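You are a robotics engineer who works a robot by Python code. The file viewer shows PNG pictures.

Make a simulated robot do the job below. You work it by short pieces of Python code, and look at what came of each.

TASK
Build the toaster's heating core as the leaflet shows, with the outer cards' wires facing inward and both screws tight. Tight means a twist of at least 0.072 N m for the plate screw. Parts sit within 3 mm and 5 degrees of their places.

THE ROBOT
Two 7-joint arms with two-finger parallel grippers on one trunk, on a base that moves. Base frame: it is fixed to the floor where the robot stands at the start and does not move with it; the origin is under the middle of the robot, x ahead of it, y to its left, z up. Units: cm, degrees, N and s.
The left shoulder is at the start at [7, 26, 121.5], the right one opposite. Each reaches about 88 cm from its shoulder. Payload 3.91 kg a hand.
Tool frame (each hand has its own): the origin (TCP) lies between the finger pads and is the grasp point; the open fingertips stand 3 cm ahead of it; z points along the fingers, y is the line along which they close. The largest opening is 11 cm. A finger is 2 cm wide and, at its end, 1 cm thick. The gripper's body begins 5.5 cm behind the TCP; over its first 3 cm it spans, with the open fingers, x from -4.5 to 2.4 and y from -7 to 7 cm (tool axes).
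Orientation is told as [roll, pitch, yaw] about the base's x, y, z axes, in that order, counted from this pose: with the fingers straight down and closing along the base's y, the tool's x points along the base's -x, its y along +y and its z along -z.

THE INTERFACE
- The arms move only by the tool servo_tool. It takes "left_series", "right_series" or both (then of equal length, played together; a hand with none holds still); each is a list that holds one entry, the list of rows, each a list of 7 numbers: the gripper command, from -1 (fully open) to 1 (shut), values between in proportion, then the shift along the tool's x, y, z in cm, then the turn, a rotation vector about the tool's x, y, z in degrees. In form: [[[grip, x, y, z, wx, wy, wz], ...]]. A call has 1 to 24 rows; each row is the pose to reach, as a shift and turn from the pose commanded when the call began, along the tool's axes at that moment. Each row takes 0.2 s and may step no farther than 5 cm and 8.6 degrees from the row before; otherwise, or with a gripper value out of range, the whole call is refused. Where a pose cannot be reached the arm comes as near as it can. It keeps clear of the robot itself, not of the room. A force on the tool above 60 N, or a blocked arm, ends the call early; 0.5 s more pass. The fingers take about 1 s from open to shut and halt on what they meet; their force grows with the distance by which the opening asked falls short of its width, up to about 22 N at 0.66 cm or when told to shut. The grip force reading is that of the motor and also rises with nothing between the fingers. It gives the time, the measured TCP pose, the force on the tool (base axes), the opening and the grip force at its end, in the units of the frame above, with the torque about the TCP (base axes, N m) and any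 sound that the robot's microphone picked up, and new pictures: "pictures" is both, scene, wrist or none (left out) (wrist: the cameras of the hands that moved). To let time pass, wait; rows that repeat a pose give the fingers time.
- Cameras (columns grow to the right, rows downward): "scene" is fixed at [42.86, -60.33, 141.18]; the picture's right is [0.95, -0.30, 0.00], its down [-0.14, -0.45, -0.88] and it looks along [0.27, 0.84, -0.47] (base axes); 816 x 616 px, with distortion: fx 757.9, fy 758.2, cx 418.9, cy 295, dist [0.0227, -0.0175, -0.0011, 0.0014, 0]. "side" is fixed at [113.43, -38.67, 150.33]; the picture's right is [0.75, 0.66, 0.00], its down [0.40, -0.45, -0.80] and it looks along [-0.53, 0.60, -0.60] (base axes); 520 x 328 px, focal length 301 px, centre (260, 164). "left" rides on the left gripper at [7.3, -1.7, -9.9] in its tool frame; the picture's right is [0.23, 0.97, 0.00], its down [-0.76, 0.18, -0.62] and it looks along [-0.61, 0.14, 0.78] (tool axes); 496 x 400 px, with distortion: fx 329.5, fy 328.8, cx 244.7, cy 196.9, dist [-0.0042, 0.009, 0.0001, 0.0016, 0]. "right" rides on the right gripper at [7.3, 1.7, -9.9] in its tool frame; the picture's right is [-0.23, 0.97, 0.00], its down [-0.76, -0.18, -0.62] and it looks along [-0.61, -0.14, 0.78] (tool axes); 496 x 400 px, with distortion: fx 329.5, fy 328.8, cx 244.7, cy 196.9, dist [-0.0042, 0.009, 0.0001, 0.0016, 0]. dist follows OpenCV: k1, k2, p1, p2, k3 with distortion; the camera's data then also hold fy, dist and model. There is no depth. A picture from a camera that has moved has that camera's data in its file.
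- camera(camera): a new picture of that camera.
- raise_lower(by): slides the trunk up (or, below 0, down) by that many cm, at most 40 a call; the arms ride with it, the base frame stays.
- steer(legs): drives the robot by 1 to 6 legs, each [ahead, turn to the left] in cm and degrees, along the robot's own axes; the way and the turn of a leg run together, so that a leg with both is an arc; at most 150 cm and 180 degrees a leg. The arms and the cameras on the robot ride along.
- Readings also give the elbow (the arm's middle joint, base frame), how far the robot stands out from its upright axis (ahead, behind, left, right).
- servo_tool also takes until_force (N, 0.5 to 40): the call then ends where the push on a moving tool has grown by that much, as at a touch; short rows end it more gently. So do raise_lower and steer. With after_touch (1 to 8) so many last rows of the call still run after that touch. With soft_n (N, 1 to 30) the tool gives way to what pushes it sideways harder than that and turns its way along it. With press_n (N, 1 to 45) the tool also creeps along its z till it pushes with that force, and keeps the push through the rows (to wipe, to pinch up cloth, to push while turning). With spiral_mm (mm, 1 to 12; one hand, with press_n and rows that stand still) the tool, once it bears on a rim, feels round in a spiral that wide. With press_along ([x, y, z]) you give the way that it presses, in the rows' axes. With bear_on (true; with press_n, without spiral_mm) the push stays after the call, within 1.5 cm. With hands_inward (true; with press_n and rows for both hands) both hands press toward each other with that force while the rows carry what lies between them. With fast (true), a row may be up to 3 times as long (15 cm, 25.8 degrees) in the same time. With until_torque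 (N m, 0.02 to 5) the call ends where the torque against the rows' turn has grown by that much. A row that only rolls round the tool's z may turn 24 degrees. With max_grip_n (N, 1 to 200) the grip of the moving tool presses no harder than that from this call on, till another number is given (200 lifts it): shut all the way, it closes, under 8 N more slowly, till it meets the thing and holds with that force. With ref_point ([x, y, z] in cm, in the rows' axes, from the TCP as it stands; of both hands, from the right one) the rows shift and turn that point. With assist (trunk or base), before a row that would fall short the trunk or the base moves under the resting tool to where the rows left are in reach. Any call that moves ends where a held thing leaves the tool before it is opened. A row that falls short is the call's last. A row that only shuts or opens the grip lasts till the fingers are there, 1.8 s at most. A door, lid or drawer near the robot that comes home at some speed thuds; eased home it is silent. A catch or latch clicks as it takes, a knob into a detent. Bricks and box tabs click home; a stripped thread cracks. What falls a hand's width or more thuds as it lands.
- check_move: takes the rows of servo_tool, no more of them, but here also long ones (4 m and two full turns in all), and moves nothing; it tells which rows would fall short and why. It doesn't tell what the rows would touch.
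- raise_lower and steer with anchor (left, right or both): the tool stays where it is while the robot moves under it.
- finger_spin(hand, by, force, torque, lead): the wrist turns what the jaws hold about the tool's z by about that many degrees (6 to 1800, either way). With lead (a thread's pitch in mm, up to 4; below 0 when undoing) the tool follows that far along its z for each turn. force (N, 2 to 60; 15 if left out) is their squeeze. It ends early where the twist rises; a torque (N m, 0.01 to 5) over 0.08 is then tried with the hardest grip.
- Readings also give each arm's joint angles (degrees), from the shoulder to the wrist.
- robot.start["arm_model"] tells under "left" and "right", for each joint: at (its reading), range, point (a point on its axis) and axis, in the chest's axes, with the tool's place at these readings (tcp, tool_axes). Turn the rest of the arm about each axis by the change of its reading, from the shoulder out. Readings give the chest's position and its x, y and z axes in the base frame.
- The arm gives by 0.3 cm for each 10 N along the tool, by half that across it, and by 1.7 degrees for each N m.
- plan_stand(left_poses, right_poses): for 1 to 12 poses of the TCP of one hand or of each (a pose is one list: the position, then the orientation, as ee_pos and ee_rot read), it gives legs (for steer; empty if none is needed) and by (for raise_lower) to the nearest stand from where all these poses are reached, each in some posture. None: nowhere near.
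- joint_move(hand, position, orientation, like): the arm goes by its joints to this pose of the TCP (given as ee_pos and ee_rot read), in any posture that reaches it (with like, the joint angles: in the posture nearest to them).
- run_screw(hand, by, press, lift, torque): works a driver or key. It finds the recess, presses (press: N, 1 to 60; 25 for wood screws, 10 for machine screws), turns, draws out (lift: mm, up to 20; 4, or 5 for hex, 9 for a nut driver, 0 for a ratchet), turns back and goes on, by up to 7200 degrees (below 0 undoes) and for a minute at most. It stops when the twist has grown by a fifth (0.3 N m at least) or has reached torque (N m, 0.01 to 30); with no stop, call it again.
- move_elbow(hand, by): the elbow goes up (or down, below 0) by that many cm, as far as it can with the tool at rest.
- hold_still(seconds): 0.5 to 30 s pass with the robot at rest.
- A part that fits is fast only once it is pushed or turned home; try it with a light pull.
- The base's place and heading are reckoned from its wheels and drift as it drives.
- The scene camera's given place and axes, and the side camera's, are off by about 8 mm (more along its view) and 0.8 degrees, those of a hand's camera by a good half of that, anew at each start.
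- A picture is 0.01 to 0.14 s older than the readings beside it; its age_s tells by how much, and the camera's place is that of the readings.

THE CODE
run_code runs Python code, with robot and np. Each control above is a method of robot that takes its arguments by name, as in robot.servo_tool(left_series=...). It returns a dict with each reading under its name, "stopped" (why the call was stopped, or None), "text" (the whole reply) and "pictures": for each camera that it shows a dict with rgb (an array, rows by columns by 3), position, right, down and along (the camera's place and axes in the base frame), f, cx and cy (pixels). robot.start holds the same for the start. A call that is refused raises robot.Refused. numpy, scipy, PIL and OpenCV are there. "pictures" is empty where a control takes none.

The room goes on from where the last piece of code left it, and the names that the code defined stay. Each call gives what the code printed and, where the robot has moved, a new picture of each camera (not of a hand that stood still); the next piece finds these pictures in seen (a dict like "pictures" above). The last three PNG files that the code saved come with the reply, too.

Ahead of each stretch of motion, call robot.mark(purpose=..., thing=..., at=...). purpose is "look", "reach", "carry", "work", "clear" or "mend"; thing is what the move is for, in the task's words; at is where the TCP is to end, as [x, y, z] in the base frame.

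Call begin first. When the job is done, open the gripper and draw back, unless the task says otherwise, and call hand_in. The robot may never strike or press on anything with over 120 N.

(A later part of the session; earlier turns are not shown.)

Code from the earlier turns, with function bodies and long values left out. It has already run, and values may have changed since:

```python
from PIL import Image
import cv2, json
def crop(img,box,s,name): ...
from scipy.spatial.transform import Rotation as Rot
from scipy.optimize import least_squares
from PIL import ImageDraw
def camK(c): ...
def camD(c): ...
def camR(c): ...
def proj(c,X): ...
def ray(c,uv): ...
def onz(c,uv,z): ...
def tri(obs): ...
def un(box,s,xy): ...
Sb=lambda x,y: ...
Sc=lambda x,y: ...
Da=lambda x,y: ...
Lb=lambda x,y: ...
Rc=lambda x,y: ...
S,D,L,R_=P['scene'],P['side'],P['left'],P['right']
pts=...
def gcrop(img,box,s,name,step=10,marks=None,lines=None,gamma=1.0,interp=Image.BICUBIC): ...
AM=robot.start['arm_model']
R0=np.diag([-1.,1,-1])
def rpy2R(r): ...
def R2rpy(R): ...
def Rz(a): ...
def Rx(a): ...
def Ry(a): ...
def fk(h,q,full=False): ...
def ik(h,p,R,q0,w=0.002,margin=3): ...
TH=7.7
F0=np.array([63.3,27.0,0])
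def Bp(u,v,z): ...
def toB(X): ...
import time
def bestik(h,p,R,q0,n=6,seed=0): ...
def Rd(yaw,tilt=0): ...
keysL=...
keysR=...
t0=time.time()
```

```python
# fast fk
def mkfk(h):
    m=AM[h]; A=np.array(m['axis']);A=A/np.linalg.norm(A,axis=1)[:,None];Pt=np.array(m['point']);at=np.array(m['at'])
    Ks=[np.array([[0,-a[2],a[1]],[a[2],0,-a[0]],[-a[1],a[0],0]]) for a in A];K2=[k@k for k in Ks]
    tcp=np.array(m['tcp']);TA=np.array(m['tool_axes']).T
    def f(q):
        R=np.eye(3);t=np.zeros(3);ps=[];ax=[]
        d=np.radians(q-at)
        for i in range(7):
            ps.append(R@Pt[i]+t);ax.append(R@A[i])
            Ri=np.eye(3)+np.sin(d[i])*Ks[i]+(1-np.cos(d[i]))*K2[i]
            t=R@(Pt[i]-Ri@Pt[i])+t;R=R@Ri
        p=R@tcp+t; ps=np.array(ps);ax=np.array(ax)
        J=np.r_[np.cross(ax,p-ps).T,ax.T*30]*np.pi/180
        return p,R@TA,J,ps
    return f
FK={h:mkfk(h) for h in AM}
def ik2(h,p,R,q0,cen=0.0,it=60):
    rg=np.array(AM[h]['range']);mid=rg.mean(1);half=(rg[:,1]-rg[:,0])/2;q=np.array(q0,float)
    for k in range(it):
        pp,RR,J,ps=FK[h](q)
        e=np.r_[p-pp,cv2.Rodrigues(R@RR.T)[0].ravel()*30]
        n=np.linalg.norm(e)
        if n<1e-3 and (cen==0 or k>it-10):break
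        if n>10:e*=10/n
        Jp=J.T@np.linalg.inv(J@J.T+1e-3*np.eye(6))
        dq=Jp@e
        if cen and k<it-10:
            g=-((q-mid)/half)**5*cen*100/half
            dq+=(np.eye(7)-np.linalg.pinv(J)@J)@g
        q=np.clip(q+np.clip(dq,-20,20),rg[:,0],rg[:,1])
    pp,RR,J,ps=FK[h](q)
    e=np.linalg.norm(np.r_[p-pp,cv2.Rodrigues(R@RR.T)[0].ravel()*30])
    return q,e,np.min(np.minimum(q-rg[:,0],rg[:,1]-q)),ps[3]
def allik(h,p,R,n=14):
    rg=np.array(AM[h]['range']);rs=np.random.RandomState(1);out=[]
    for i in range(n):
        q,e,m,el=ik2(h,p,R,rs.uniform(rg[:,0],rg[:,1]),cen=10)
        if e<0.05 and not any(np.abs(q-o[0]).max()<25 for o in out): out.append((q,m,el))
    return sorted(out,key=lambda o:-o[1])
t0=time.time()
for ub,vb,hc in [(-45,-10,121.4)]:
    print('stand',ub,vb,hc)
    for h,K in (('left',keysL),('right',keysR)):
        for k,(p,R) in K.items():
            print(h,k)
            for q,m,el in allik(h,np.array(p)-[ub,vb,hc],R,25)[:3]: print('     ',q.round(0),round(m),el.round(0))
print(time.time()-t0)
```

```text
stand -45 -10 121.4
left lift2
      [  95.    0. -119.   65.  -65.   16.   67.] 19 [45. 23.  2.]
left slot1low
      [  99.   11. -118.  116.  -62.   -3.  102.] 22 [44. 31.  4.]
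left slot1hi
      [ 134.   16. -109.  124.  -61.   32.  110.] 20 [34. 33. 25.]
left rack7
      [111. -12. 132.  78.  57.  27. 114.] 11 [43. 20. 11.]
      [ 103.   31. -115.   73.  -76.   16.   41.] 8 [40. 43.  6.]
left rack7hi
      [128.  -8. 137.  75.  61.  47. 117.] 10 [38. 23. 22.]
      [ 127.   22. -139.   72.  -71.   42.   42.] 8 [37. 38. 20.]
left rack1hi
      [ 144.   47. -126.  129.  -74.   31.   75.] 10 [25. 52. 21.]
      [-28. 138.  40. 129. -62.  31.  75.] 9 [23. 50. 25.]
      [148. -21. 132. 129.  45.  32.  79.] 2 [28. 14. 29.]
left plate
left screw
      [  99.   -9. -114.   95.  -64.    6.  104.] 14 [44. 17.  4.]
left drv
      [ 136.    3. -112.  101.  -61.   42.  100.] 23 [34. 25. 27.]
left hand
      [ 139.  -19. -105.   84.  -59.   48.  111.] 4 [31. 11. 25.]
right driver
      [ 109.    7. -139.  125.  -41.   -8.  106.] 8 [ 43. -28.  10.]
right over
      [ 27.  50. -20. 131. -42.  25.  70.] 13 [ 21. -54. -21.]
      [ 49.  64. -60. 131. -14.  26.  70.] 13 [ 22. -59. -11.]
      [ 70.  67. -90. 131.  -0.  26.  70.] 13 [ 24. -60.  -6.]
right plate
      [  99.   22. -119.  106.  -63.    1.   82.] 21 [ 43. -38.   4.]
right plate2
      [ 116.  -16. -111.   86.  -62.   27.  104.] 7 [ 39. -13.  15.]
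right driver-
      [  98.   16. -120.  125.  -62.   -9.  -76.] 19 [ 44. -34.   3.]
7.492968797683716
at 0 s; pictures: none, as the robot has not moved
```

```python
keysL={'lift2':((15.3,-3,88),Rd(-90)),'slot3low':((-2.7,0,88),Rd(-90)),'slot1hi':((-5.4,0,113),Rd(-90)),'rack7':((16.6,23.3,97),Rd(-90)),'rack7hi':((16.6,23.3,113),Rd(-90)),'rack1hi':((-5,23.3,113),Rd(-90)),'screw':((-1.4,-14.2,89),Rd(-90)),'drv':((0,-7.8,117),Rd(-90)),'plate':((4,-27.6,88),Rd(-90)),'hand':((-2,-18,120),Rd(-90))}
keysR={'driver':((-6,-24,87),Rd(90)),'driver-':((-6,-24,87),Rd(-90)),'over':((-2,-18,114),Rx(90)@Rd(90)),'plate':((4,-27.6,88),Rd(90)),'plate2':((0,0,102),Rd(90))}
def ev(ub,vb,hd,hc):
    out={}
    for h,K in (('left',keysL),('right',keysR)):
        for k,(p,R) in K.items():
            pl=Rz(-hd)@(np.array(p)-[ub,vb,hc]);Rl=Rz(-hd)@R
            q0=[115,10,-118,100,-62,20,90.]
            if k=='driver-':q0[6]=-80
            if k=='over':q0=[27,50,-20,120,-42,25,70]
            q,e,m,el=ik2(h,pl,Rl,q0,cen=10,it=35)
            out[h[0]+k]=m if e<0.05 else -e
    return out
t0=time.time()
first=True
for hd in (0,-8,-16):
  for ub in (-44,-48):
    for vb in (-4,-9,-14,-19):
      for hc in (121.4,):
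        o=ev(ub,vb,hd,hc)
        if first: print(list(o));first=False
        print(hd,ub,vb,hc,np.array(list(o.values())).round(0))
print(time.time()-t0)
```

```text
['llift2', 'lslot3low', 'lslot1hi', 'lrack7', 'lrack7hi', 'lrack1hi', 'lscrew', 'ldrv', 'lplate', 'lhand', 'rdriver', 'rdriver-', 'rover', 'rplate', 'rplate2']
0 -44 -4 121.4 [ 15.  22.  24.  18.  12.  11.   5.  18. -21.   2.  14.  14.  17.  21.  16.]
0 -44 -9 121.4 [ 20.  22.  19.  17.  10.  11.  12.  23. -12.  10.  17.  17.  15.  21.   8.]
0 -44 -14 121.4 [21. 22. 15. 16.  7.  7. 19. 22. -2. 18. 21. 21. 16. 22.  1.]
0 -44 -19 121.4 [21. 20. 12. 15.  4.  3. 22. 21.  7. 23. 22. 22. 17. 22. -8.]
0 -48 -4 121.4 [  8.  22.  23.  18.   7.  15.   5.  15. -25.  -1.  21.  21.  25.  21.  15.]
0 -48 -9 121.4 [ 17.  22.  22.  17.   4.  12.  12.  22. -16.   8.  22.  22.  24.  21.   7.]
0 -48 -14 121.4 [20. 22. 21. 16.  1.  8. 20. 22. -5. 16. 22. 22. 24. 22. -1.]
0 -48 -19 121.4 [ 20.  21.  19.  15.  -1.   5.  22.  20.   5.  22.  22.  22.  25.  22. -10.]
-8 -44 -4 121.4 [ 21.  22.  17.  16.  11.   3.  14.  22. -11.  11.  22.  22.  24.  22.   7.]
-8 -44 -9 121.4 [21. 19. 11. 15.  8.  4. 21. 22.  1. 19. 22. 22. 23. 22. -1.]
-8 -44 -14 121.4 [21. 15.  7. 14.  5. -0. 22. 21.  9. 22. 22. 22. 23. 22. -9.]
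-8 -44 -19 121.4 [ 21.  13.   4.  12.   2.  -5.  22.  19.  17.  22.  17.  17.  25.  22. -17.]
-8 -48 -4 121.4 [ 20.  22.  22.  16.   8.  10.  15.  22. -14.   9.  22.  22.  33.  22.   5.]
-8 -48 -9 121.4 [20. 22. 19. 15.  6.  6. 21. 21. -2. 17. 22. 23. 32. 22. -3.]
-8 -48 -14 121.4 [ 20.  21.  15.  14.   3.   1.  22.  20.   8.  22.  22.  22.  32.  22. -11.]
-8 -48 -19 121.4 [ 20.  20.  12.  13.   0.  -2.  22.  18.  16.  21.  18.  18.  34.  20. -19.]
-16 -44 -4 121.4 [21. 17.  9. 13.  8. -3. 21. 21.  3. 20. 22. 23. 32. 22. -2.]
-16 -44 -9 121.4 [21. 12.  3. 11.  4. -1. 22. 20. 12. 22. 22. 22. 31. 22. -9.]
-16 -44 -14 121.4 [ 20.   8.  -1.   9.   0. -12.  22.  19.  20.  21.  17.  17.  32.  19. -17.]
-16 -44 -19 121.4 [ 20.   5.  -3.   7.  -2. -34.  17.  15.  21.  20.  10.  10.  33.  12. -24.]
-16 -48 -4 121.4 [20. 21. 16. 14.  6.  3. 21. 21.  1. 19. 22. 23. 38. 21. -5.]
-16 -48 -9 121.4 [ 20.  19.  11.  12.   3.  -0.  22.  20.  11.  21.  22.  22.  39.  21. -13.]
-16 -48 -14 121.4 [ 20.  15.   7.  11.   0.  -6.  22.  18.  20.  20.  17.  16.  40.  16. -20.]
-16 -48 -19 121.4 [ 20.  13.   4.   9.  -0. -22.  21.  15.  21.  19.  10.  10.  35.   9. -27.]
2.5254368782043457
at 0 s; pictures: none, as the robot has not moved
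```

```python
keysL['rack7hi']=((16.6,23.3,112),Rd(-90));keysL['rack1hi']=((-5,23.3,112),Rd(-90))
keysL['lift2']=((15.3,-3,88),Rd(-90,10));keysL['slot3low']=((-2.7,0,88),Rd(-90,10));keysL['slot3low-']=((-2.7,0,88),Rd(-90,-10))
keysR={'driver-':((-6,-24,87),Rd(-90)),'over':((-2,-18,114),Rx(90)@Rd(90))}
first=True
for hd,ub,vb in [(0,-44,-19.5),(5,-44,-18.5),(0,-44,-15),(-3,-44,-14),(0,-42,-19.5)]:
      for hc in (112,117,121.4,127,133,139):
        o=ev(ub,vb,hd,hc)
        if first: print(list(o));first=False
        print(hd,ub,vb,hc,np.array(list(o.values())).round(0))
print(Rd(-90,10)[:,2],Rd(-90,10)[:,0])
```

```text
['llift2', 'lslot3low', 'lslot1hi', 'lrack7', 'lrack7hi', 'lrack1hi', 'lscrew', 'ldrv', 'lplate', 'lhand', 'lslot3low-', 'rdriver-', 'rover']
0 -44 -19.5 112 [17. 16. 16. 11. -5.  1. 23. 18.  9. 18. 13. 21. 16.]
0 -44 -19.5 117 [17. 19. 15. 14.  0.  2. 23. 20.  8. 22. 16. 23. 16.]
0 -44 -19.5 121.4 [17. 19. 11. 15.  5.  2. 22. 21.  8. 23. 19. 22. 17.]
0 -44 -19.5 127 [17. 18.  9. 17. 11.  4. 21. 22.  7. 24. 25. 21. 21.]
0 -44 -19.5 133 [17. 18.  8. 20. 14.  7. 21. 22.  6. 24. 28. 21. 26.]
0 -44 -19.5 139 [19. 19.  9. 23. 16. 10. 22. 23.  4. 24. 32. 21. 33.]
5 -44 -18.5 112 [ 16.  20.  18.  11. -10.   6.  22.  20.   0.  16.  19.  15.  11.]
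5 -44 -18.5 117 [16. 20. 20. 15. -0.  7. 21. 21.  0. 19. 21. 17. 11.]
5 -44 -18.5 121.4 [16. 19. 17. 16.  4.  8. 20. 22. -1. 19. 24. 21. 12.]
5 -44 -18.5 127 [16. 18. 14. 18. 11.  9. 20. 23. -1. 19. 26. 21. 16.]
5 -44 -18.5 133 [16. 18. 13. 20. 15. 11. 20. 23. -3. 18. 28. 21. 21.]
5 -44 -18.5 139 [ 9. 18. 15. 23. 17. 14. 20. 23. -9. 17. 31. 22. 28.]
0 -44 -15 112 [17. 20. 18. 13. -0.  4. 22. 20.  1. 16. 15. 16. 14.]
0 -44 -15 117 [17. 20. 18. 15.  2.  5. 21. 21.  1. 19. 17. 18. 14.]
0 -44 -15 121.4 [16. 19. 14. 16.  8.  6. 21. 22.  0. 20. 21. 22. 16.]
0 -44 -15 127 [16. 18. 11. 18. 13.  8. 20. 23. -1. 19. 26. 22. 19.]
0 -44 -15 133 [16. 18. 10. 20. 15. 10. 20. 23. -3. 19. 28. 21. 24.]
0 -44 -15 139 [15. 18. 12. 23. 17. 13. 20. 23. -9. 17. 31. 23. 31.]
-3 -44 -14 112 [17. 17. 18. 13. -0.  2. 23. 19.  4. 18. 12. 18. 17.]
-3 -44 -14 117 [17. 20. 15. 14.  3.  3. 23. 21.  3. 20. 15. 20. 17.]
-3 -44 -14 121.4 [17. 19. 12. 15.  8.  4. 22. 22.  3. 21. 18. 22. 18.]
-3 -44 -14 127 [17. 18.  9. 18. 13.  6. 21. 23.  2. 21. 24. 22. 22.]
-3 -44 -14 133 [17. 18.  8. 20. 14.  9. 20. 23.  0. 20. 28. 21. 27.]
-3 -44 -14 139 [18. 18. 10. 23. 16. 11. 21. 23. -5. 19. 31. 23. 34.]
0 -42 -19.5 112 [17. 12. 16. 12. -1.  0. 24. 18.  9. 17.  9. 17. 12.]
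0 -42 -19.5 117 [17. 14. 11. 13.  1.  0. 23. 20.  8. 22. 12. 20. 12.]
0 -42 -19.5 121.4 [17. 18.  7. 15.  6.  1. 22. 21.  8. 23. 15. 22. 13.]
0 -42 -19.5 127 [17. 18.  4. 17. 12.  3. 21. 22.  8. 24. 21. 21. 17.]
0 -42 -19.5 133 [18. 18.  4. 20. 14.  5. 21. 20.  7. 24. 28. 20. 22.]
0 -42 -19.5 139 [19. 18.  5. 23. 16.  9. 21. 20.  6. 24. 32. 21. 29.]
[-0.    0.17 -0.98] [-0.    0.98  0.17]
at 0 s; pictures: none, as the robot has not moved
```

```python
LOG=[]   # (tag, camera name, picture, readings)
last=robot.start
def keep(tag,r,cams=None):
    global last
    if 'left_ee_pos' in r: last=r
    out={}
    for k,c in (r.get('pictures') or {}).items():
        out[k]=c
    for k in (cams or []):
        if k not in out:
            rr=robot.camera(camera=k); out[k]=rr['pictures'][k]
    for k,c in out.items(): PIC[(tag,k)]=c
    RD[tag]={a:b for a,b in last.items() if a not in('pictures','arm_model')}
    return out
PIC={};RD={}
keep('s0',robot.start)
robot.mark(purpose='reach',thing='lift (first part of the heating core)',at=[35.4,48.5,134.4])
r=robot.raise_lower(by=12)
print(r['text'])
keep('s1',r,['scene','side','left','right'])
robot.mark(purpose='reach',thing='lift (first part of the heating core)',at=[50.4,54.4,134.4])
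r=robot.steer(legs=[[22.0,7.8]])
print(r['text'])
o=keep('s2',r,['scene','side','left','right'])
```

```text
time_s: 2.0
left_ee_pos: [35.4, 48.65, 134.45]
left_ee_rot: [-0.1, 0.1, -0.1]
left_contact_force: [-1.0, -0.3, 0.4]
left_ft_torque: [0.02, -0.01, -0.01]
left_width: 10.99
left_grip_force: 0.1
left_joint angles: [0.5, 139.0, 6.4, 115.2, -69.1, 45.9, 126.8]
left_elbow: [9.72, 50.37, 162.33]
right_ee_pos: [45.69, 2.03, 129.47]
right_ee_rot: [0.1, 0.0, 0.0]
right_contact_force: [0.1, -0.3, 1.0]
right_ft_torque: [0.02, 0.01, -0.01]
right_width: 10.99
right_grip_force: 0.1
right_joint angles: [133.7, -3.1, -107.9, 92.6, -66.9, 42.6, -172.4]
right_elbow: [34.98, -21.26, 158.66]
trunk travel left (down, up): [-84.5, 9.5]
robot x, y, heading: [-0.23, -0.16, 0.1]
stands out: [50.4, 28.4, 58.7, 32.3]
chest position: [0.13, 0.04, 133.49]
chest axes: [[1.0, 0.0, -0.0003], [0.0, 1.0, -0.0004], [0.0003, 0.0004, 1.0]]
time_s: 4.2
left_ee_pos: [51.03, 54.57, 134.27]
left_ee_rot: [-0.2, 0.2, 7.7]
left_contact_force: [0.3, -0.1, -0.2]
left_ft_torque: [0.0, 0.0, 0.02]
left_width: 10.99
left_grip_force: 0.1
left_joint angles: [0.5, 139.1, 6.4, 115.1, -69.2, 46.0, 126.7]
left_elbow: [25.24, 53.03, 162.12]
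right_ee_pos: [67.35, 9.85, 129.45]
right_ee_rot: [0.0, 0.1, 7.6]
right_contact_force: [-0.2, -0.3, 0.3]
right_ft_torque: [0.0, 0.0, -0.01]
right_width: 10.99
right_grip_force: 0.1
right_joint angles: [133.7, -3.1, -107.9, 92.6, -66.9, 42.7, -172.4]
right_elbow: [59.71, -14.41, 158.7]
trunk travel left (down, up): [-84.5, 9.5]
robot x, y, heading: [22.02, 1.37, 7.9]
stands out: [50.7, 28.4, 58.7, 32.3]
chest position: [22.4, 1.7, 133.5]
chest axes: [[0.991, 0.1335, -0.0021], [-0.1335, 0.991, -0.0008], [0.0019, 0.001, 1.0]]
at 4 s; pictures: scene, right, left, side
```

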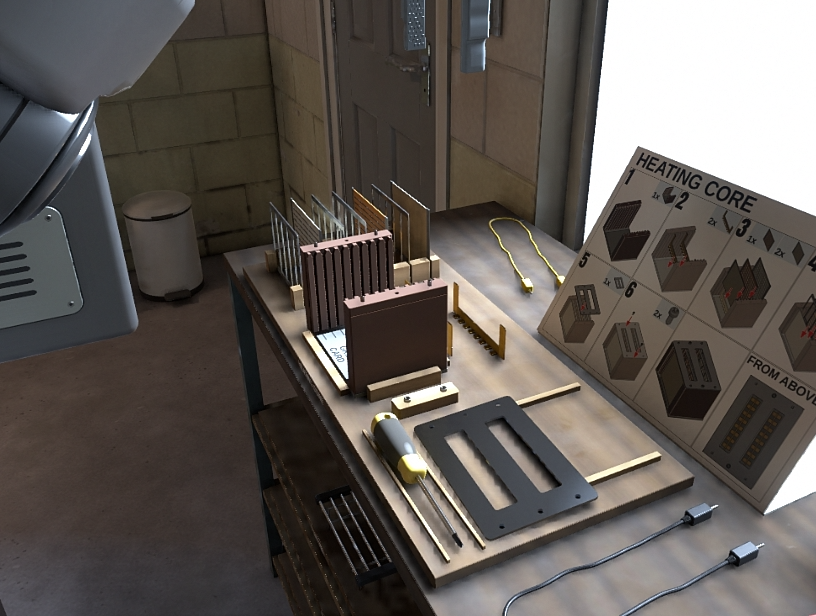

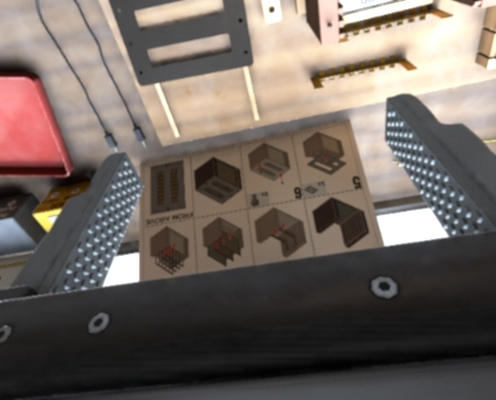

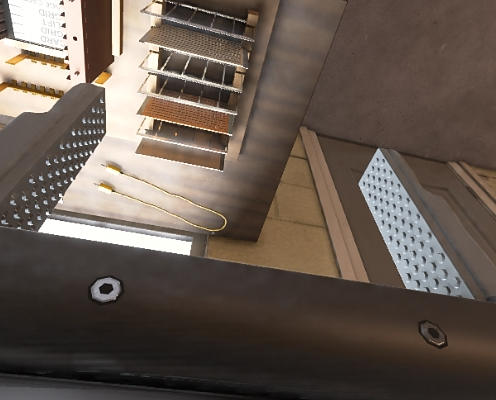

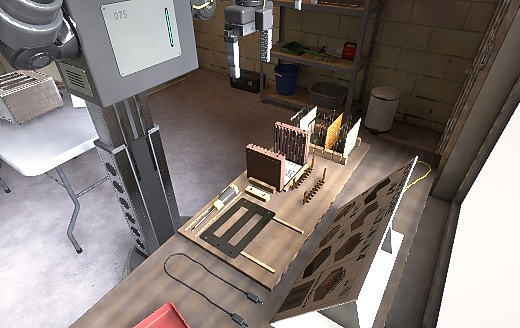

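```python
im=gcrop(PIC['s2','right']['rgb'],(130,110,390,290),5,'a.png',0,gamma=0.8); im.rotate(180).save('a.png')
gcrop(PIC['s2','left']['rgb'],(0,0,270,190),5,'b.png',20)
# rectified leaflet from scene
src=np.float32([[638,147],[538,329],[764,514],[900,235]])
gcrop(PIC['s2','right']['rgb'],(100,0,496,150),4,'c.png',20)
```

```text
at 4 s; pictures: a.png, b.png, c.png
```

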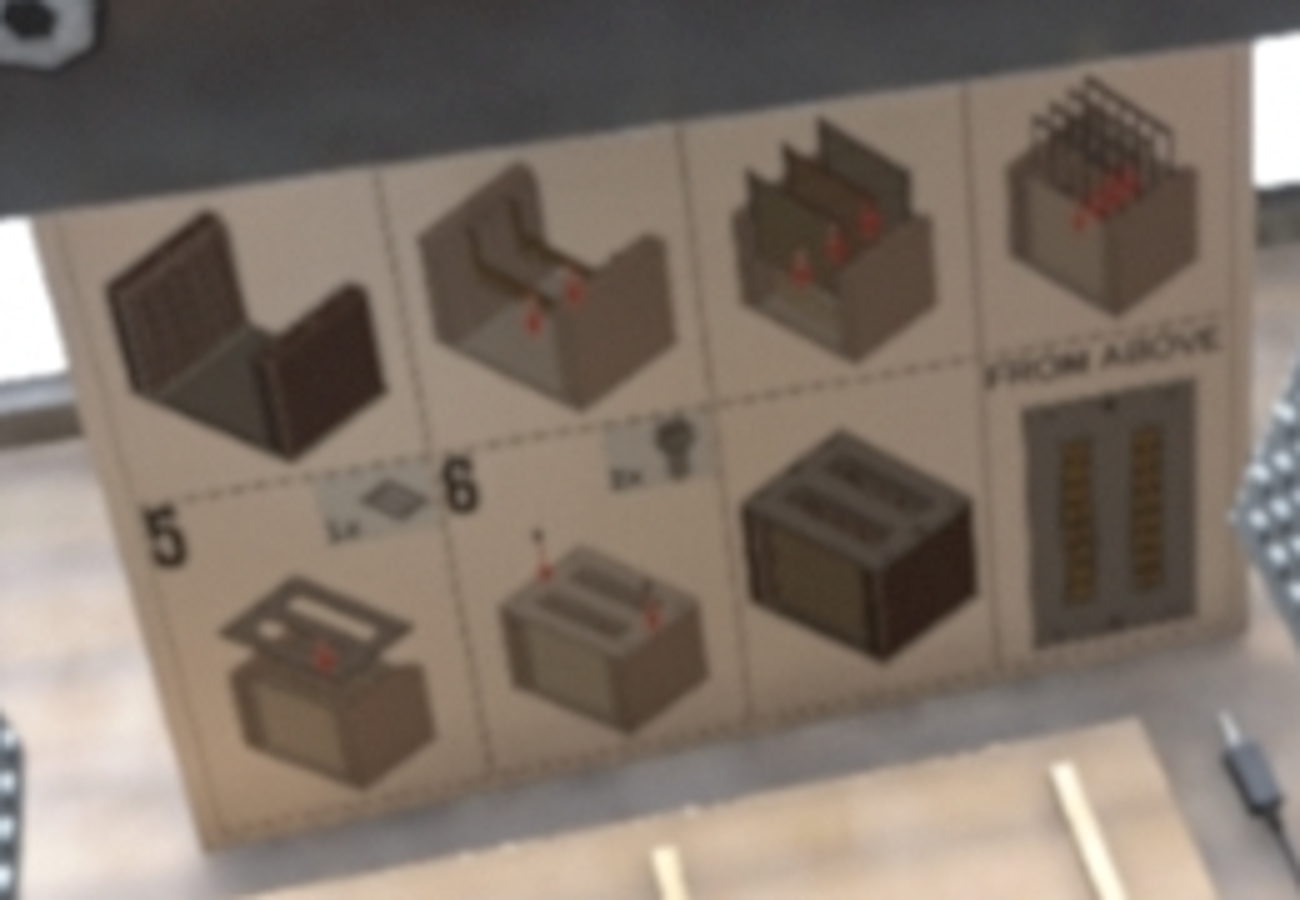

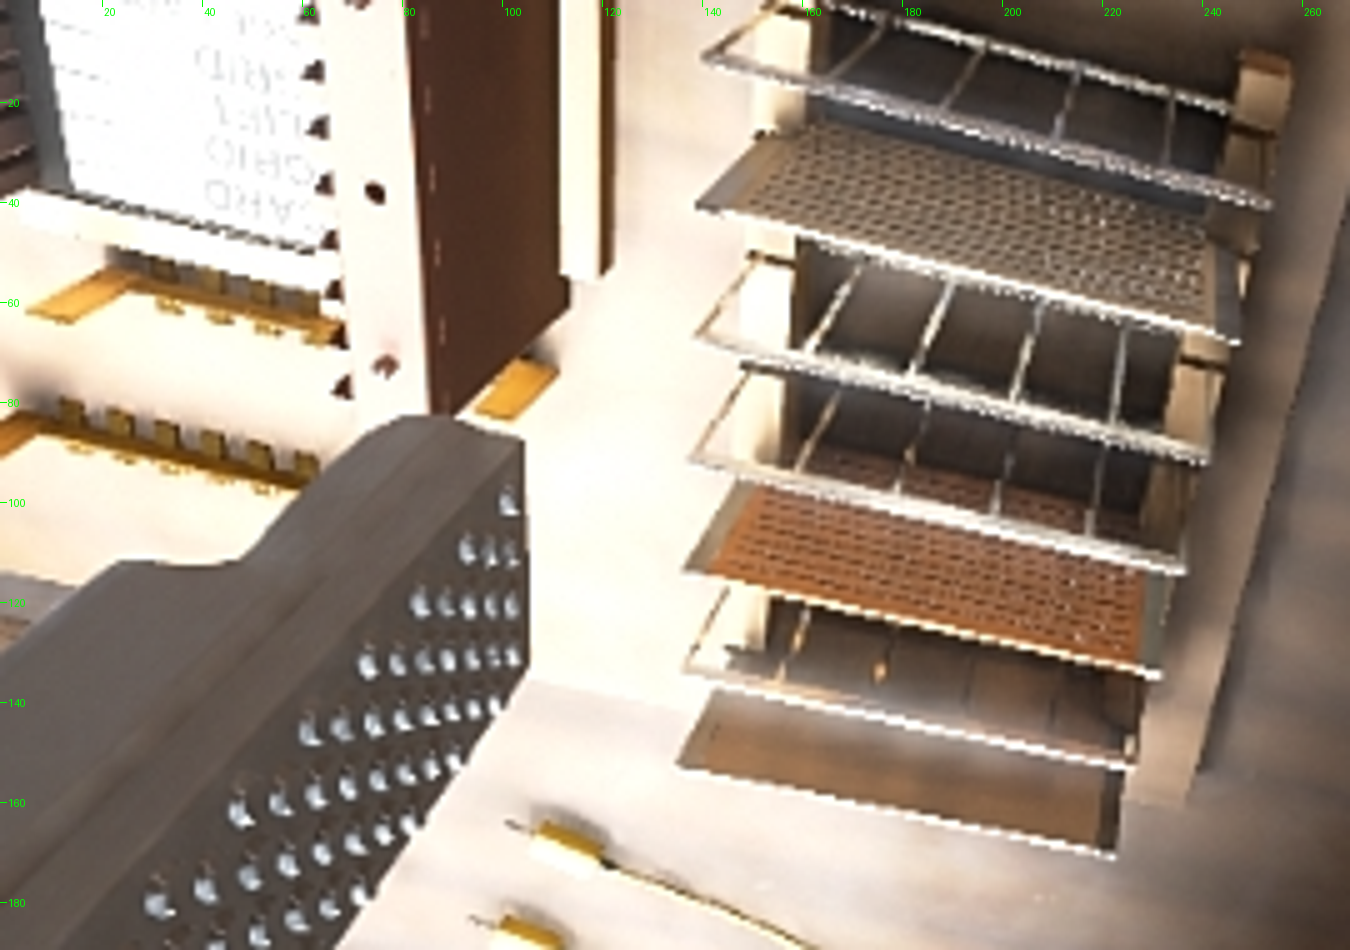

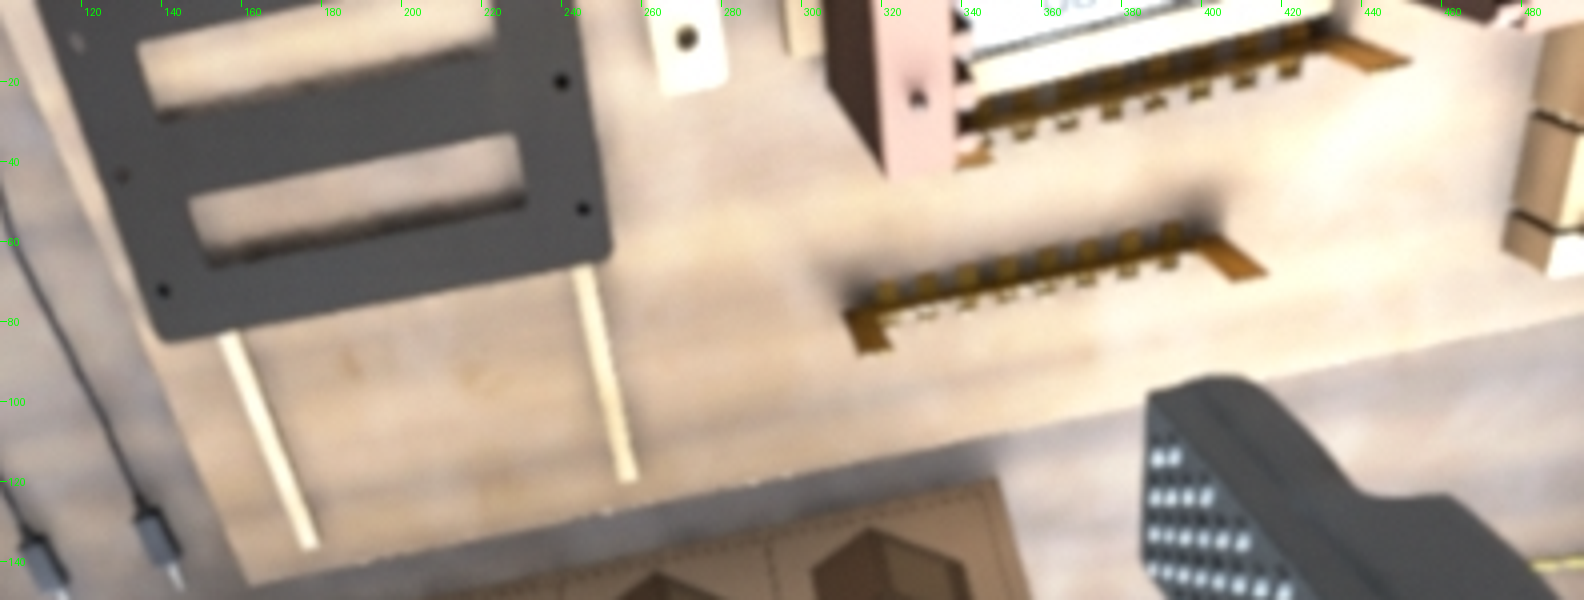

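```python
np.set_printoptions(precision=3)
CAMT={'left':(np.array([7.3,-1.7,-9.9]),),'right':(np.array([7.3,1.7,-9.9]),)}
for h in ('left','right'):
    for t in ('s0','s1','s2'):
        c=PIC[t,h];R=rpy2R(RD[t][h+'_ee_rot']);p=np.array(RD[t][h+'_ee_pos'])
        print(h,t,'cam in tool',R.T@(c['position']-p),'cam',c['position'],'axes',(R.T@camR(c)).T.ravel())
def rows_to(p0,Rr0,poses,grips):
    out=[]
    for (p,R),g in zip(poses,grips):
        out.append([float(g)]+list(map(float,Rr0.T@(p-p0)))+list(map(float,Rot.from_matrix(Rr0.T@R).as_rotvec(degrees=True))))
    return out
def meas(h): return np.array(last[h+'_ee_pos']),rpy2R(last[h+'_ee_rot'])
p0,Rr0=meas('right')
rr=robot.check_move(right_series=[rows_to(p0,Rr0,[(np.array([72,-28,128.]),Rd(7.9-90))],[-1])])
print(rr['text'])
```

```text
left s0 cam in tool [ 7.427 -1.773 -9.97 ] cam [ 28.02  46.73 132.34] axes [ 0.228  0.974  0.001 -0.761  0.179 -0.624 -0.608  0.141  0.782]
left s1 cam in tool [ 7.354 -1.85  -9.784] cam [ 28.06  46.83 144.25] axes [ 0.228  0.974  0.    -0.761  0.178 -0.624 -0.607  0.142  0.782]
left s2 cam in tool [ 7.496 -1.781 -9.898] cam [ 43.87  51.84 144.2 ] axes [ 0.226  0.974 -0.003 -0.761  0.175 -0.624 -0.608  0.144  0.781]
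right s0 cam in tool [ 7.32   1.767 -9.757] cam [ 38.32   3.7  127.32] axes [-0.226  0.974  0.001 -0.762 -0.176 -0.624 -0.607 -0.141  0.782]
right s1 cam in tool [ 7.37   1.797 -9.867] cam [ 38.32   3.81 139.34] axes [-0.227  0.974  0.002 -0.762 -0.176 -0.623 -0.606 -0.143  0.782]
right s2 cam in tool [ 7.256  1.773 -9.937] cam [ 59.94  10.65 139.4 ] axes [-0.226  0.974  0.002 -0.763 -0.176 -0.622 -0.606 -0.142  0.783]
every row is in reach
at 4 s; pictures: scene, side
```

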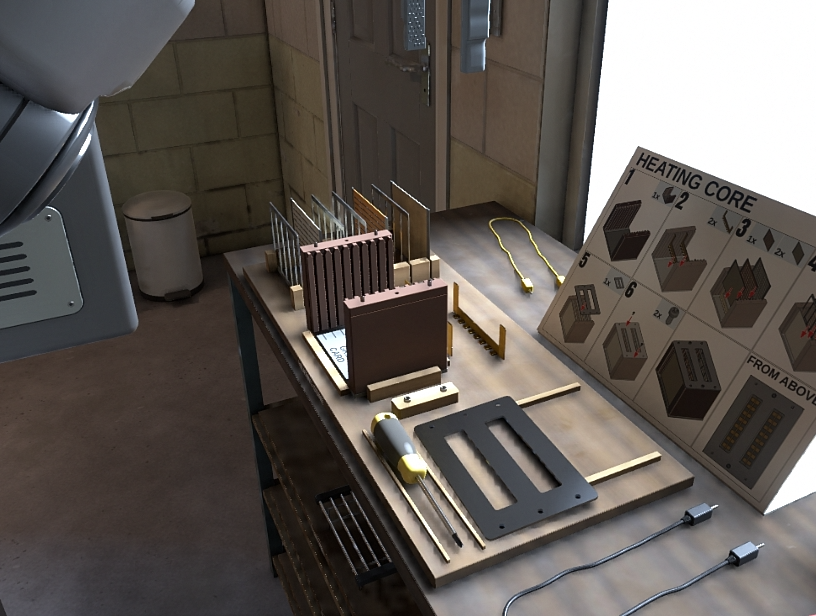

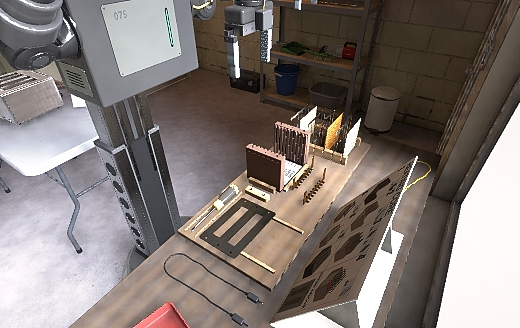

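```python
from scipy.spatial.transform import Slerp
from scipy.interpolate import PchipInterpolator
CMD={h:meas(h) for h in ('left','right')}
GR={'left':-1.,'right':-1.}
def g4(w): return float(np.clip(1-2*w/11.0,-1,1))
def rang(A,B): return np.degrees(np.linalg.norm(Rot.from_matrix(A.T@B).as_rotvec()))
def plan(h,wps,step=3.5,astep=7.0,blend=0.0,n=None,grip=None,gspan=(0,1)):
    """wps: list of (p,R). smooth, eased path from the commanded pose"""
    ps=[CMD[h][0]]+[np.array(w[0],float) for w in wps]; Rs=[CMD[h][1]]+[w[1] for w in wps]
    seg=[max(np.linalg.norm(ps[i+1]-ps[i])/step,rang(Rs[i],Rs[i+1])/astep,1e-3) for i in range(len(wps))]
    s=np.r_[0,np.cumsum(seg)]
    sl=Slerp(s,Rot.from_matrix(Rs)); ps=np.array(ps)
    lin=lambda t:np.array([np.interp(t,s,ps[:,k]) for k in range(3)])
    def pos(t):
        if blend<=0: return lin(t)
        b=min(blend,t,s[-1]-t)
        return np.mean([lin(t+x*b) for x in np.linspace(-1,1,9)],0)
    if n is None: n=int(min(24,max(2,np.ceil(s[-1]*1.25+0.8))))
    x=np.arange(1,n+1)/n; a=0.2
    e=np.where(x<a,x*x/(2*a),np.where(x>1-a,1-a-(1-x)**2/(2*a),x-a/2))/(1-a)
    poses=[(pos(t),sl(min(max(t,0),s[-1])).as_matrix()) for t in e*s[-1]]
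    g1=GR[h] if grip is None else grip
    gs=[GR[h]+(g1-GR[h])*np.clip((xx-gspan[0])/(gspan[1]-gspan[0]),0,1) for xx in x]
    return poses,gs
def brief(r,h):
    s=f"t={r['time_s']} {h} B={toB(r[h+'_ee_pos'])} rot={r[h+'_ee_rot']} F={r[h+'_contact_force']} T={r[h+'_ft_torque']} w={r[h+'_width']} gf={r[h+'_grip_force']} q={r[h+'_joint angles']} chestz={r['chest position'][2]} stopped={r['stopped']}"
    known=('time_s','left_','right_','trunk travel','robot x','stands out','chest ')
    ex=[l for l in r['text'].split('\n') if not l.startswith(known)]
    print(s, ex if ex else '')
def play(h,poses,gs,tag=None,cams=None,**kw):
    global last
    rows=rows_to(*CMD[h],poses,gs)
    r=robot.servo_tool(**{h+'_series':[rows]},**kw)
    last=r; GR[h]=gs[-1]
    CMD[h]=poses[-1] if not r['stopped'] else meas(h)
    brief(r,h)
    if tag: keep(tag,r,cams or [h,'scene','side'])
    return r
def go(h,wps,tag=None,cams=None,step=3.5,astep=7.0,blend=0,n=None,grip=None,gspan=(0,1),**kw):
    poses,gs=plan(h,wps,step,astep,blend,n,grip,gspan)
    return play(h,poses,gs,tag,cams,**kw)
TH=7.9
robot.mark(purpose='clear',thing='right hand out of the way, ready for the screwdriver',at=[72,-28,128])
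r=go('right',[([72,-28,128.],Rd(TH-90))],tag='s3',cams=['right','scene','side'])
tgt=Bp(3,12,119)
q,e,m,el=ik2('left',Rz(-7.7)@(tgt-np.array(last['chest position'])),Rz(-7.7)@Rd(TH-90),[115,10,-118,100,-62,20,90.],cen=10)
print(q,e,m,el)
robot.mark(purpose='reach',thing='lift',at=list(map(float,tgt)))
r=robot.joint_move(hand='left',position=list(map(float,tgt)),orientation=[0,0,TH-90],like=list(map(float,q)))
last=r;brief(r,'left');CMD['left']=(tgt,Rd(TH-90))
keep('s4',r,['left','scene','side']);
```

```text
t=8.1 right B=[  0.96  -55.943 127.93 ] rot=[0.2, 0.1, -81.7] F=[0.5, -0.1, -0.6] T=[0.03, 0.02, 0.01] w=10.99 gf=0.0 q=[145.3, 44.0, -131.4, 113.2, -76.7, 34.2, -121.5] chestz=133.54 stopped=None ["right joints allow a turn about the tool's z of: [290.0, -50.0]"]
[ 129.852   41.072 -126.631  116.348  -69.619   22.312   69.949] 3.351623381340333e-14 14.380911474201824 [31.32  48.973 17.925]
t=12.8 left B=[  2.969  12.087 119.02 ] rot=[0.1, -0.2, -82.1] F=[0.4, 0.4, -0.9] T=[0.02, -0.04, 0.0] w=10.99 gf=0.2 q=[127.6, 42.5, -122.5, 116.4, -72.9, 21.5, 69.7] chestz=133.55 stopped=None
at 13 s; pictures: scene, right, left, side
```

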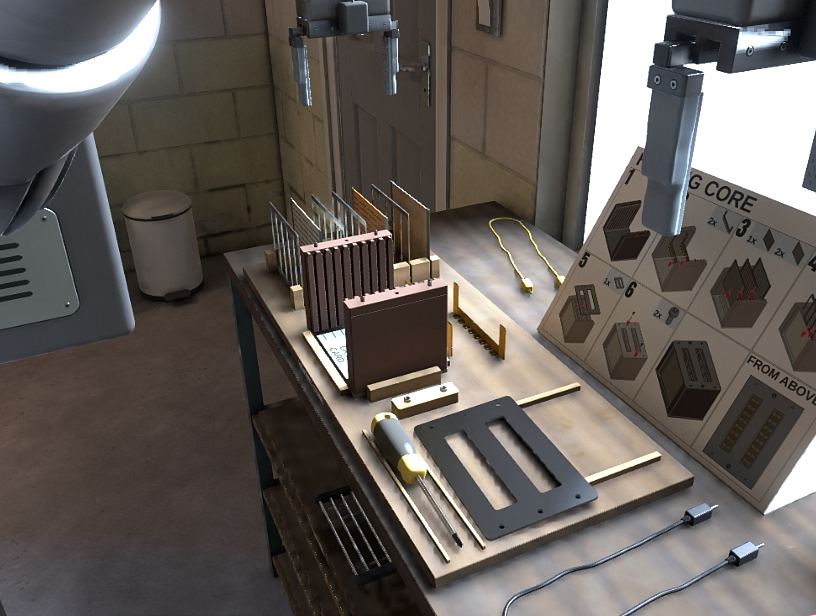

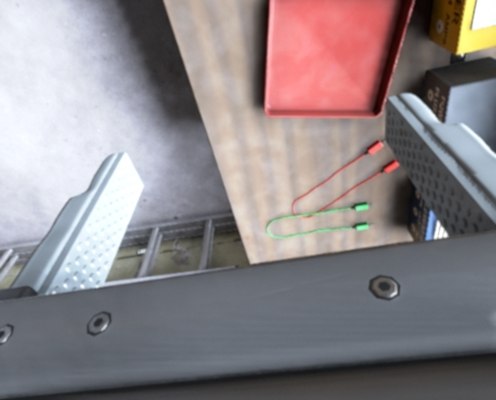

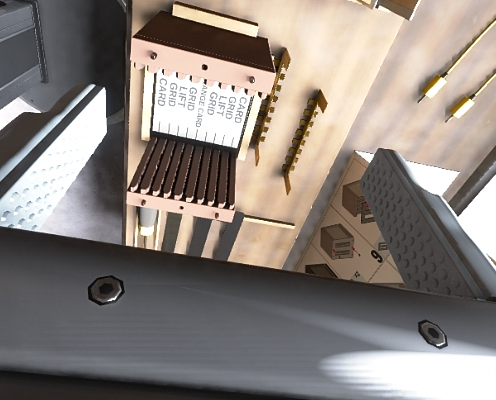

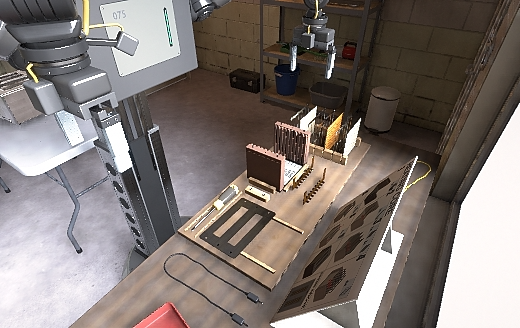

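```python
def avgpic(tag,cam,n=6):
    c=PIC[tag,cam]; acc=[np.asarray(c['rgb'],float)]
    for i in range(n-1): acc.append(np.asarray(robot.camera(camera=cam)['pictures'][cam]['rgb'],float))
    c=dict(c); c['rgb']=np.clip(np.mean(acc,0)+.5,0,255).astype(np.uint8); PIC[tag,cam]=c; return np.std(acc,0).mean()
print(avgpic('s4','left'),avgpic('s4','scene'))
I=PIC['s4','left']['rgb']
gcrop(I,(120,25,290,115),9,'a.png',10)
gcrop(I,(118,130,248,230),11,'b.png',10,gamma=0.8)
gcrop(I,(240,40,340,205),7,'c.png',10,gamma=0.8)
```

```text
6.598426646550061 0.7175557703649121
at 13 s; pictures: a.png, b.png, c.png
```

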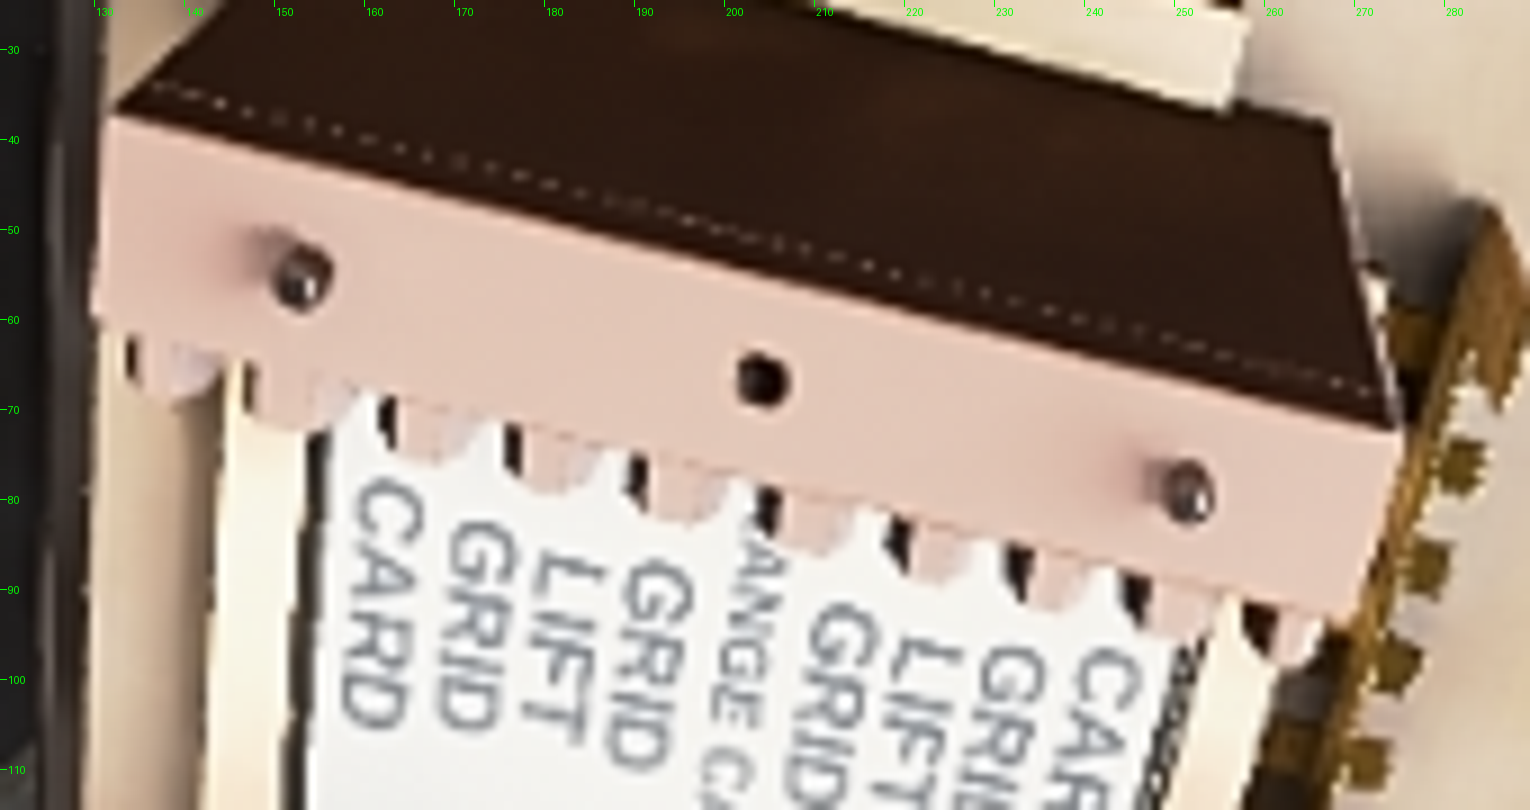

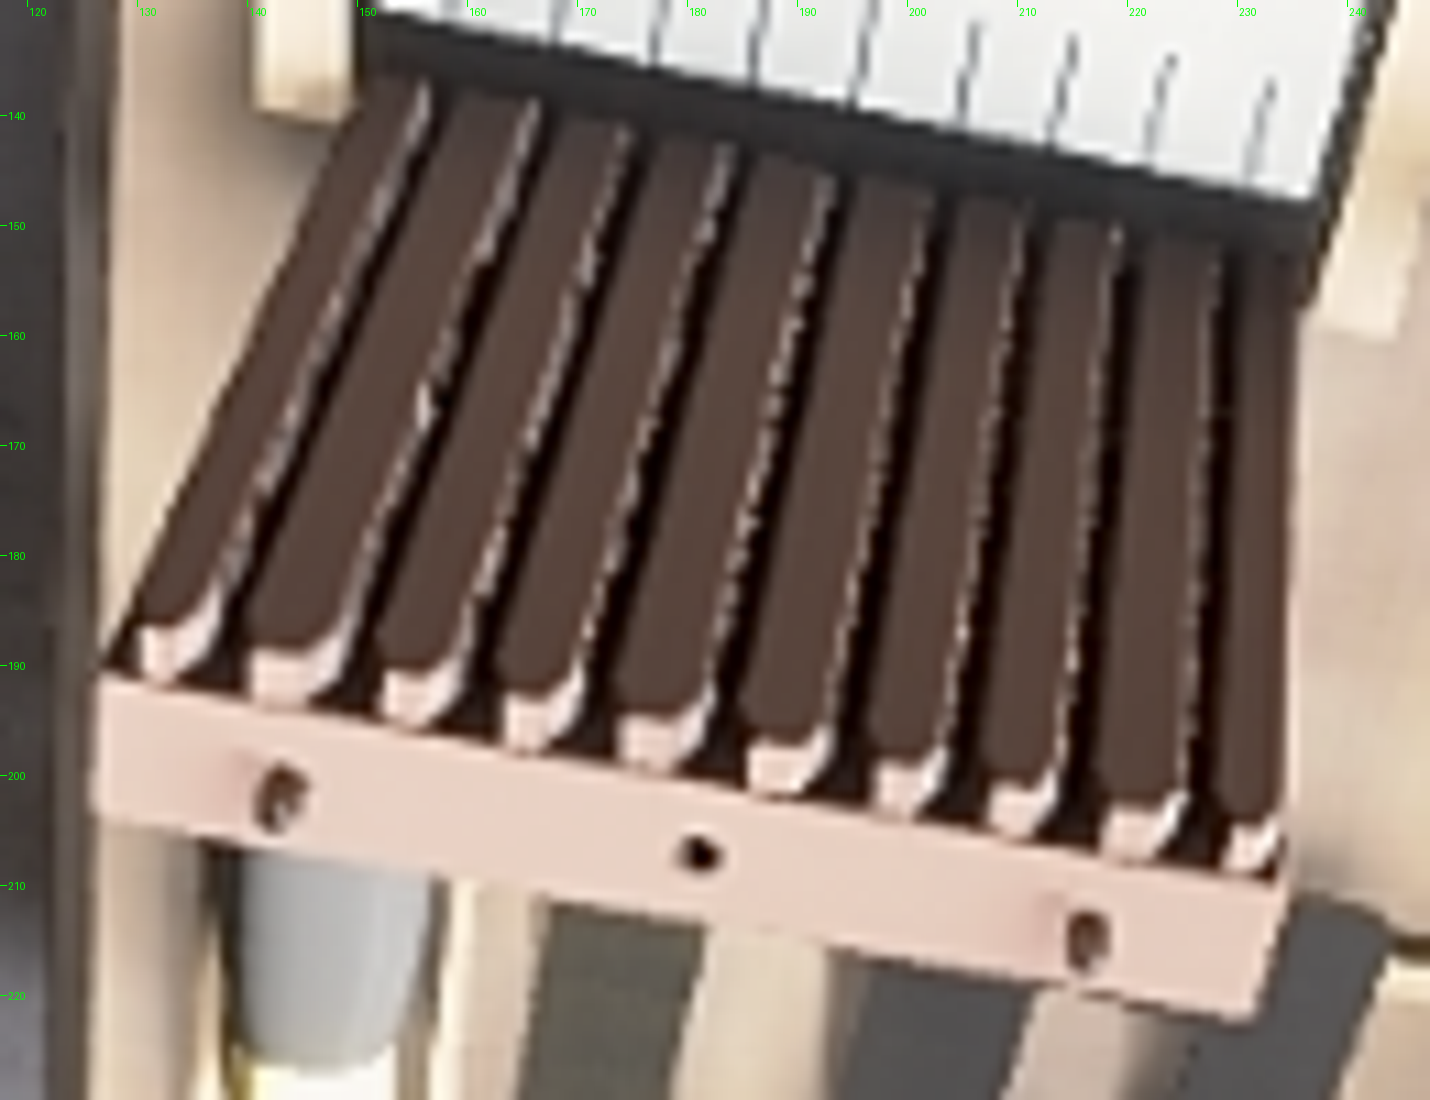

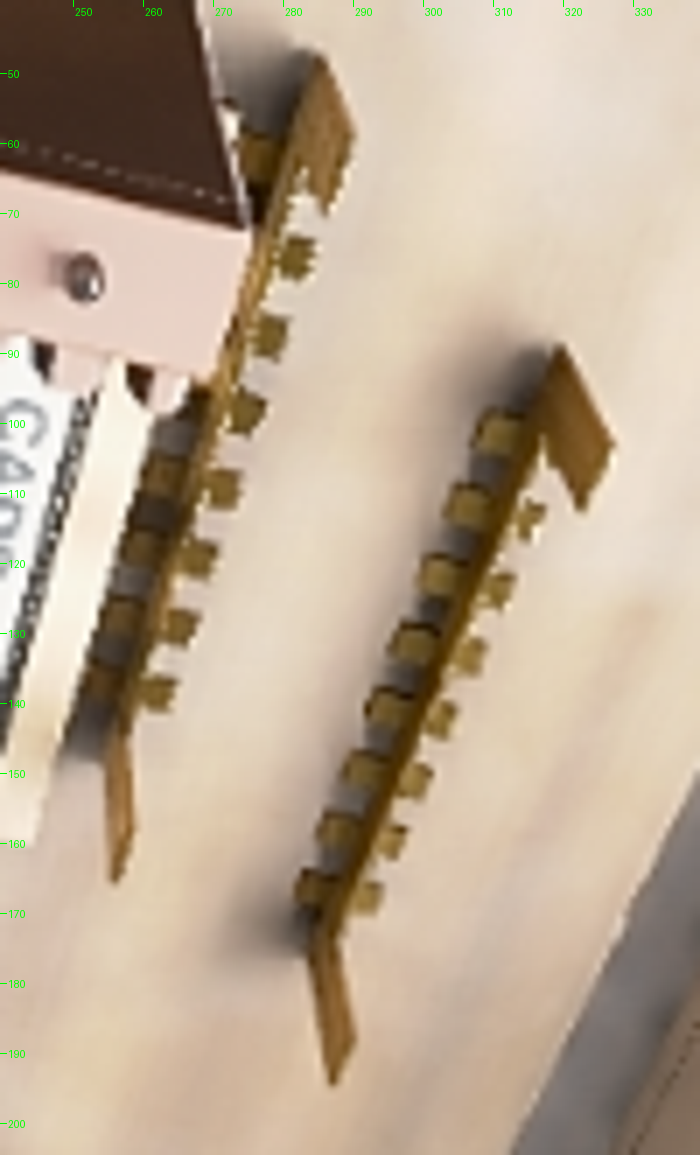

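```python
def toolcam(h):
    # nominal camera in the tool frame
    sg=1 if h=='left' else -1
    al=np.array([-7.35,sg*1.75,9.45]);al=np.array([-0.6076,sg*0.1407,0.7817]);al/=np.linalg.norm(al)
    ri=np.array([sg*0.2257,0.9742,0]);ri-=al*(ri@al);ri/=np.linalg.norm(ri)
    c=dict(PIC['s0',h]);c.update(position=np.array([7.34,-sg*1.74,-9.88]),right=ri,along=al,down=np.cross(al,ri));return c
TC={h:toolcam(h) for h in ('left','right')}
def fingerlines(c,w):
    L=[]
    for s in (-1,1):
        y=s*w/2
        L.append(proj(c,[[1,y,-3],[1,y,3],[-1,y,3],[-1,y,-3]]))
        L.append(proj(c,[[1,y,3],[1,y+s,3]]))
    return L
I=PIC['s4','left']['rgb']
gcrop(I,(0,70,130,240),7,'a.png',10,lines=fingerlines(TC['left'],10.99))
gcrop(I,(345,135,496,305),7,'b.png',10,lines=fingerlines(TC['left'],10.99))
gcrop(PIC['s4','scene']['rgb'],(280,0,420,120),8,'c.png',10,gamma=0.6)
```

```text
at 13 s; pictures: a.png, b.png, c.png
```

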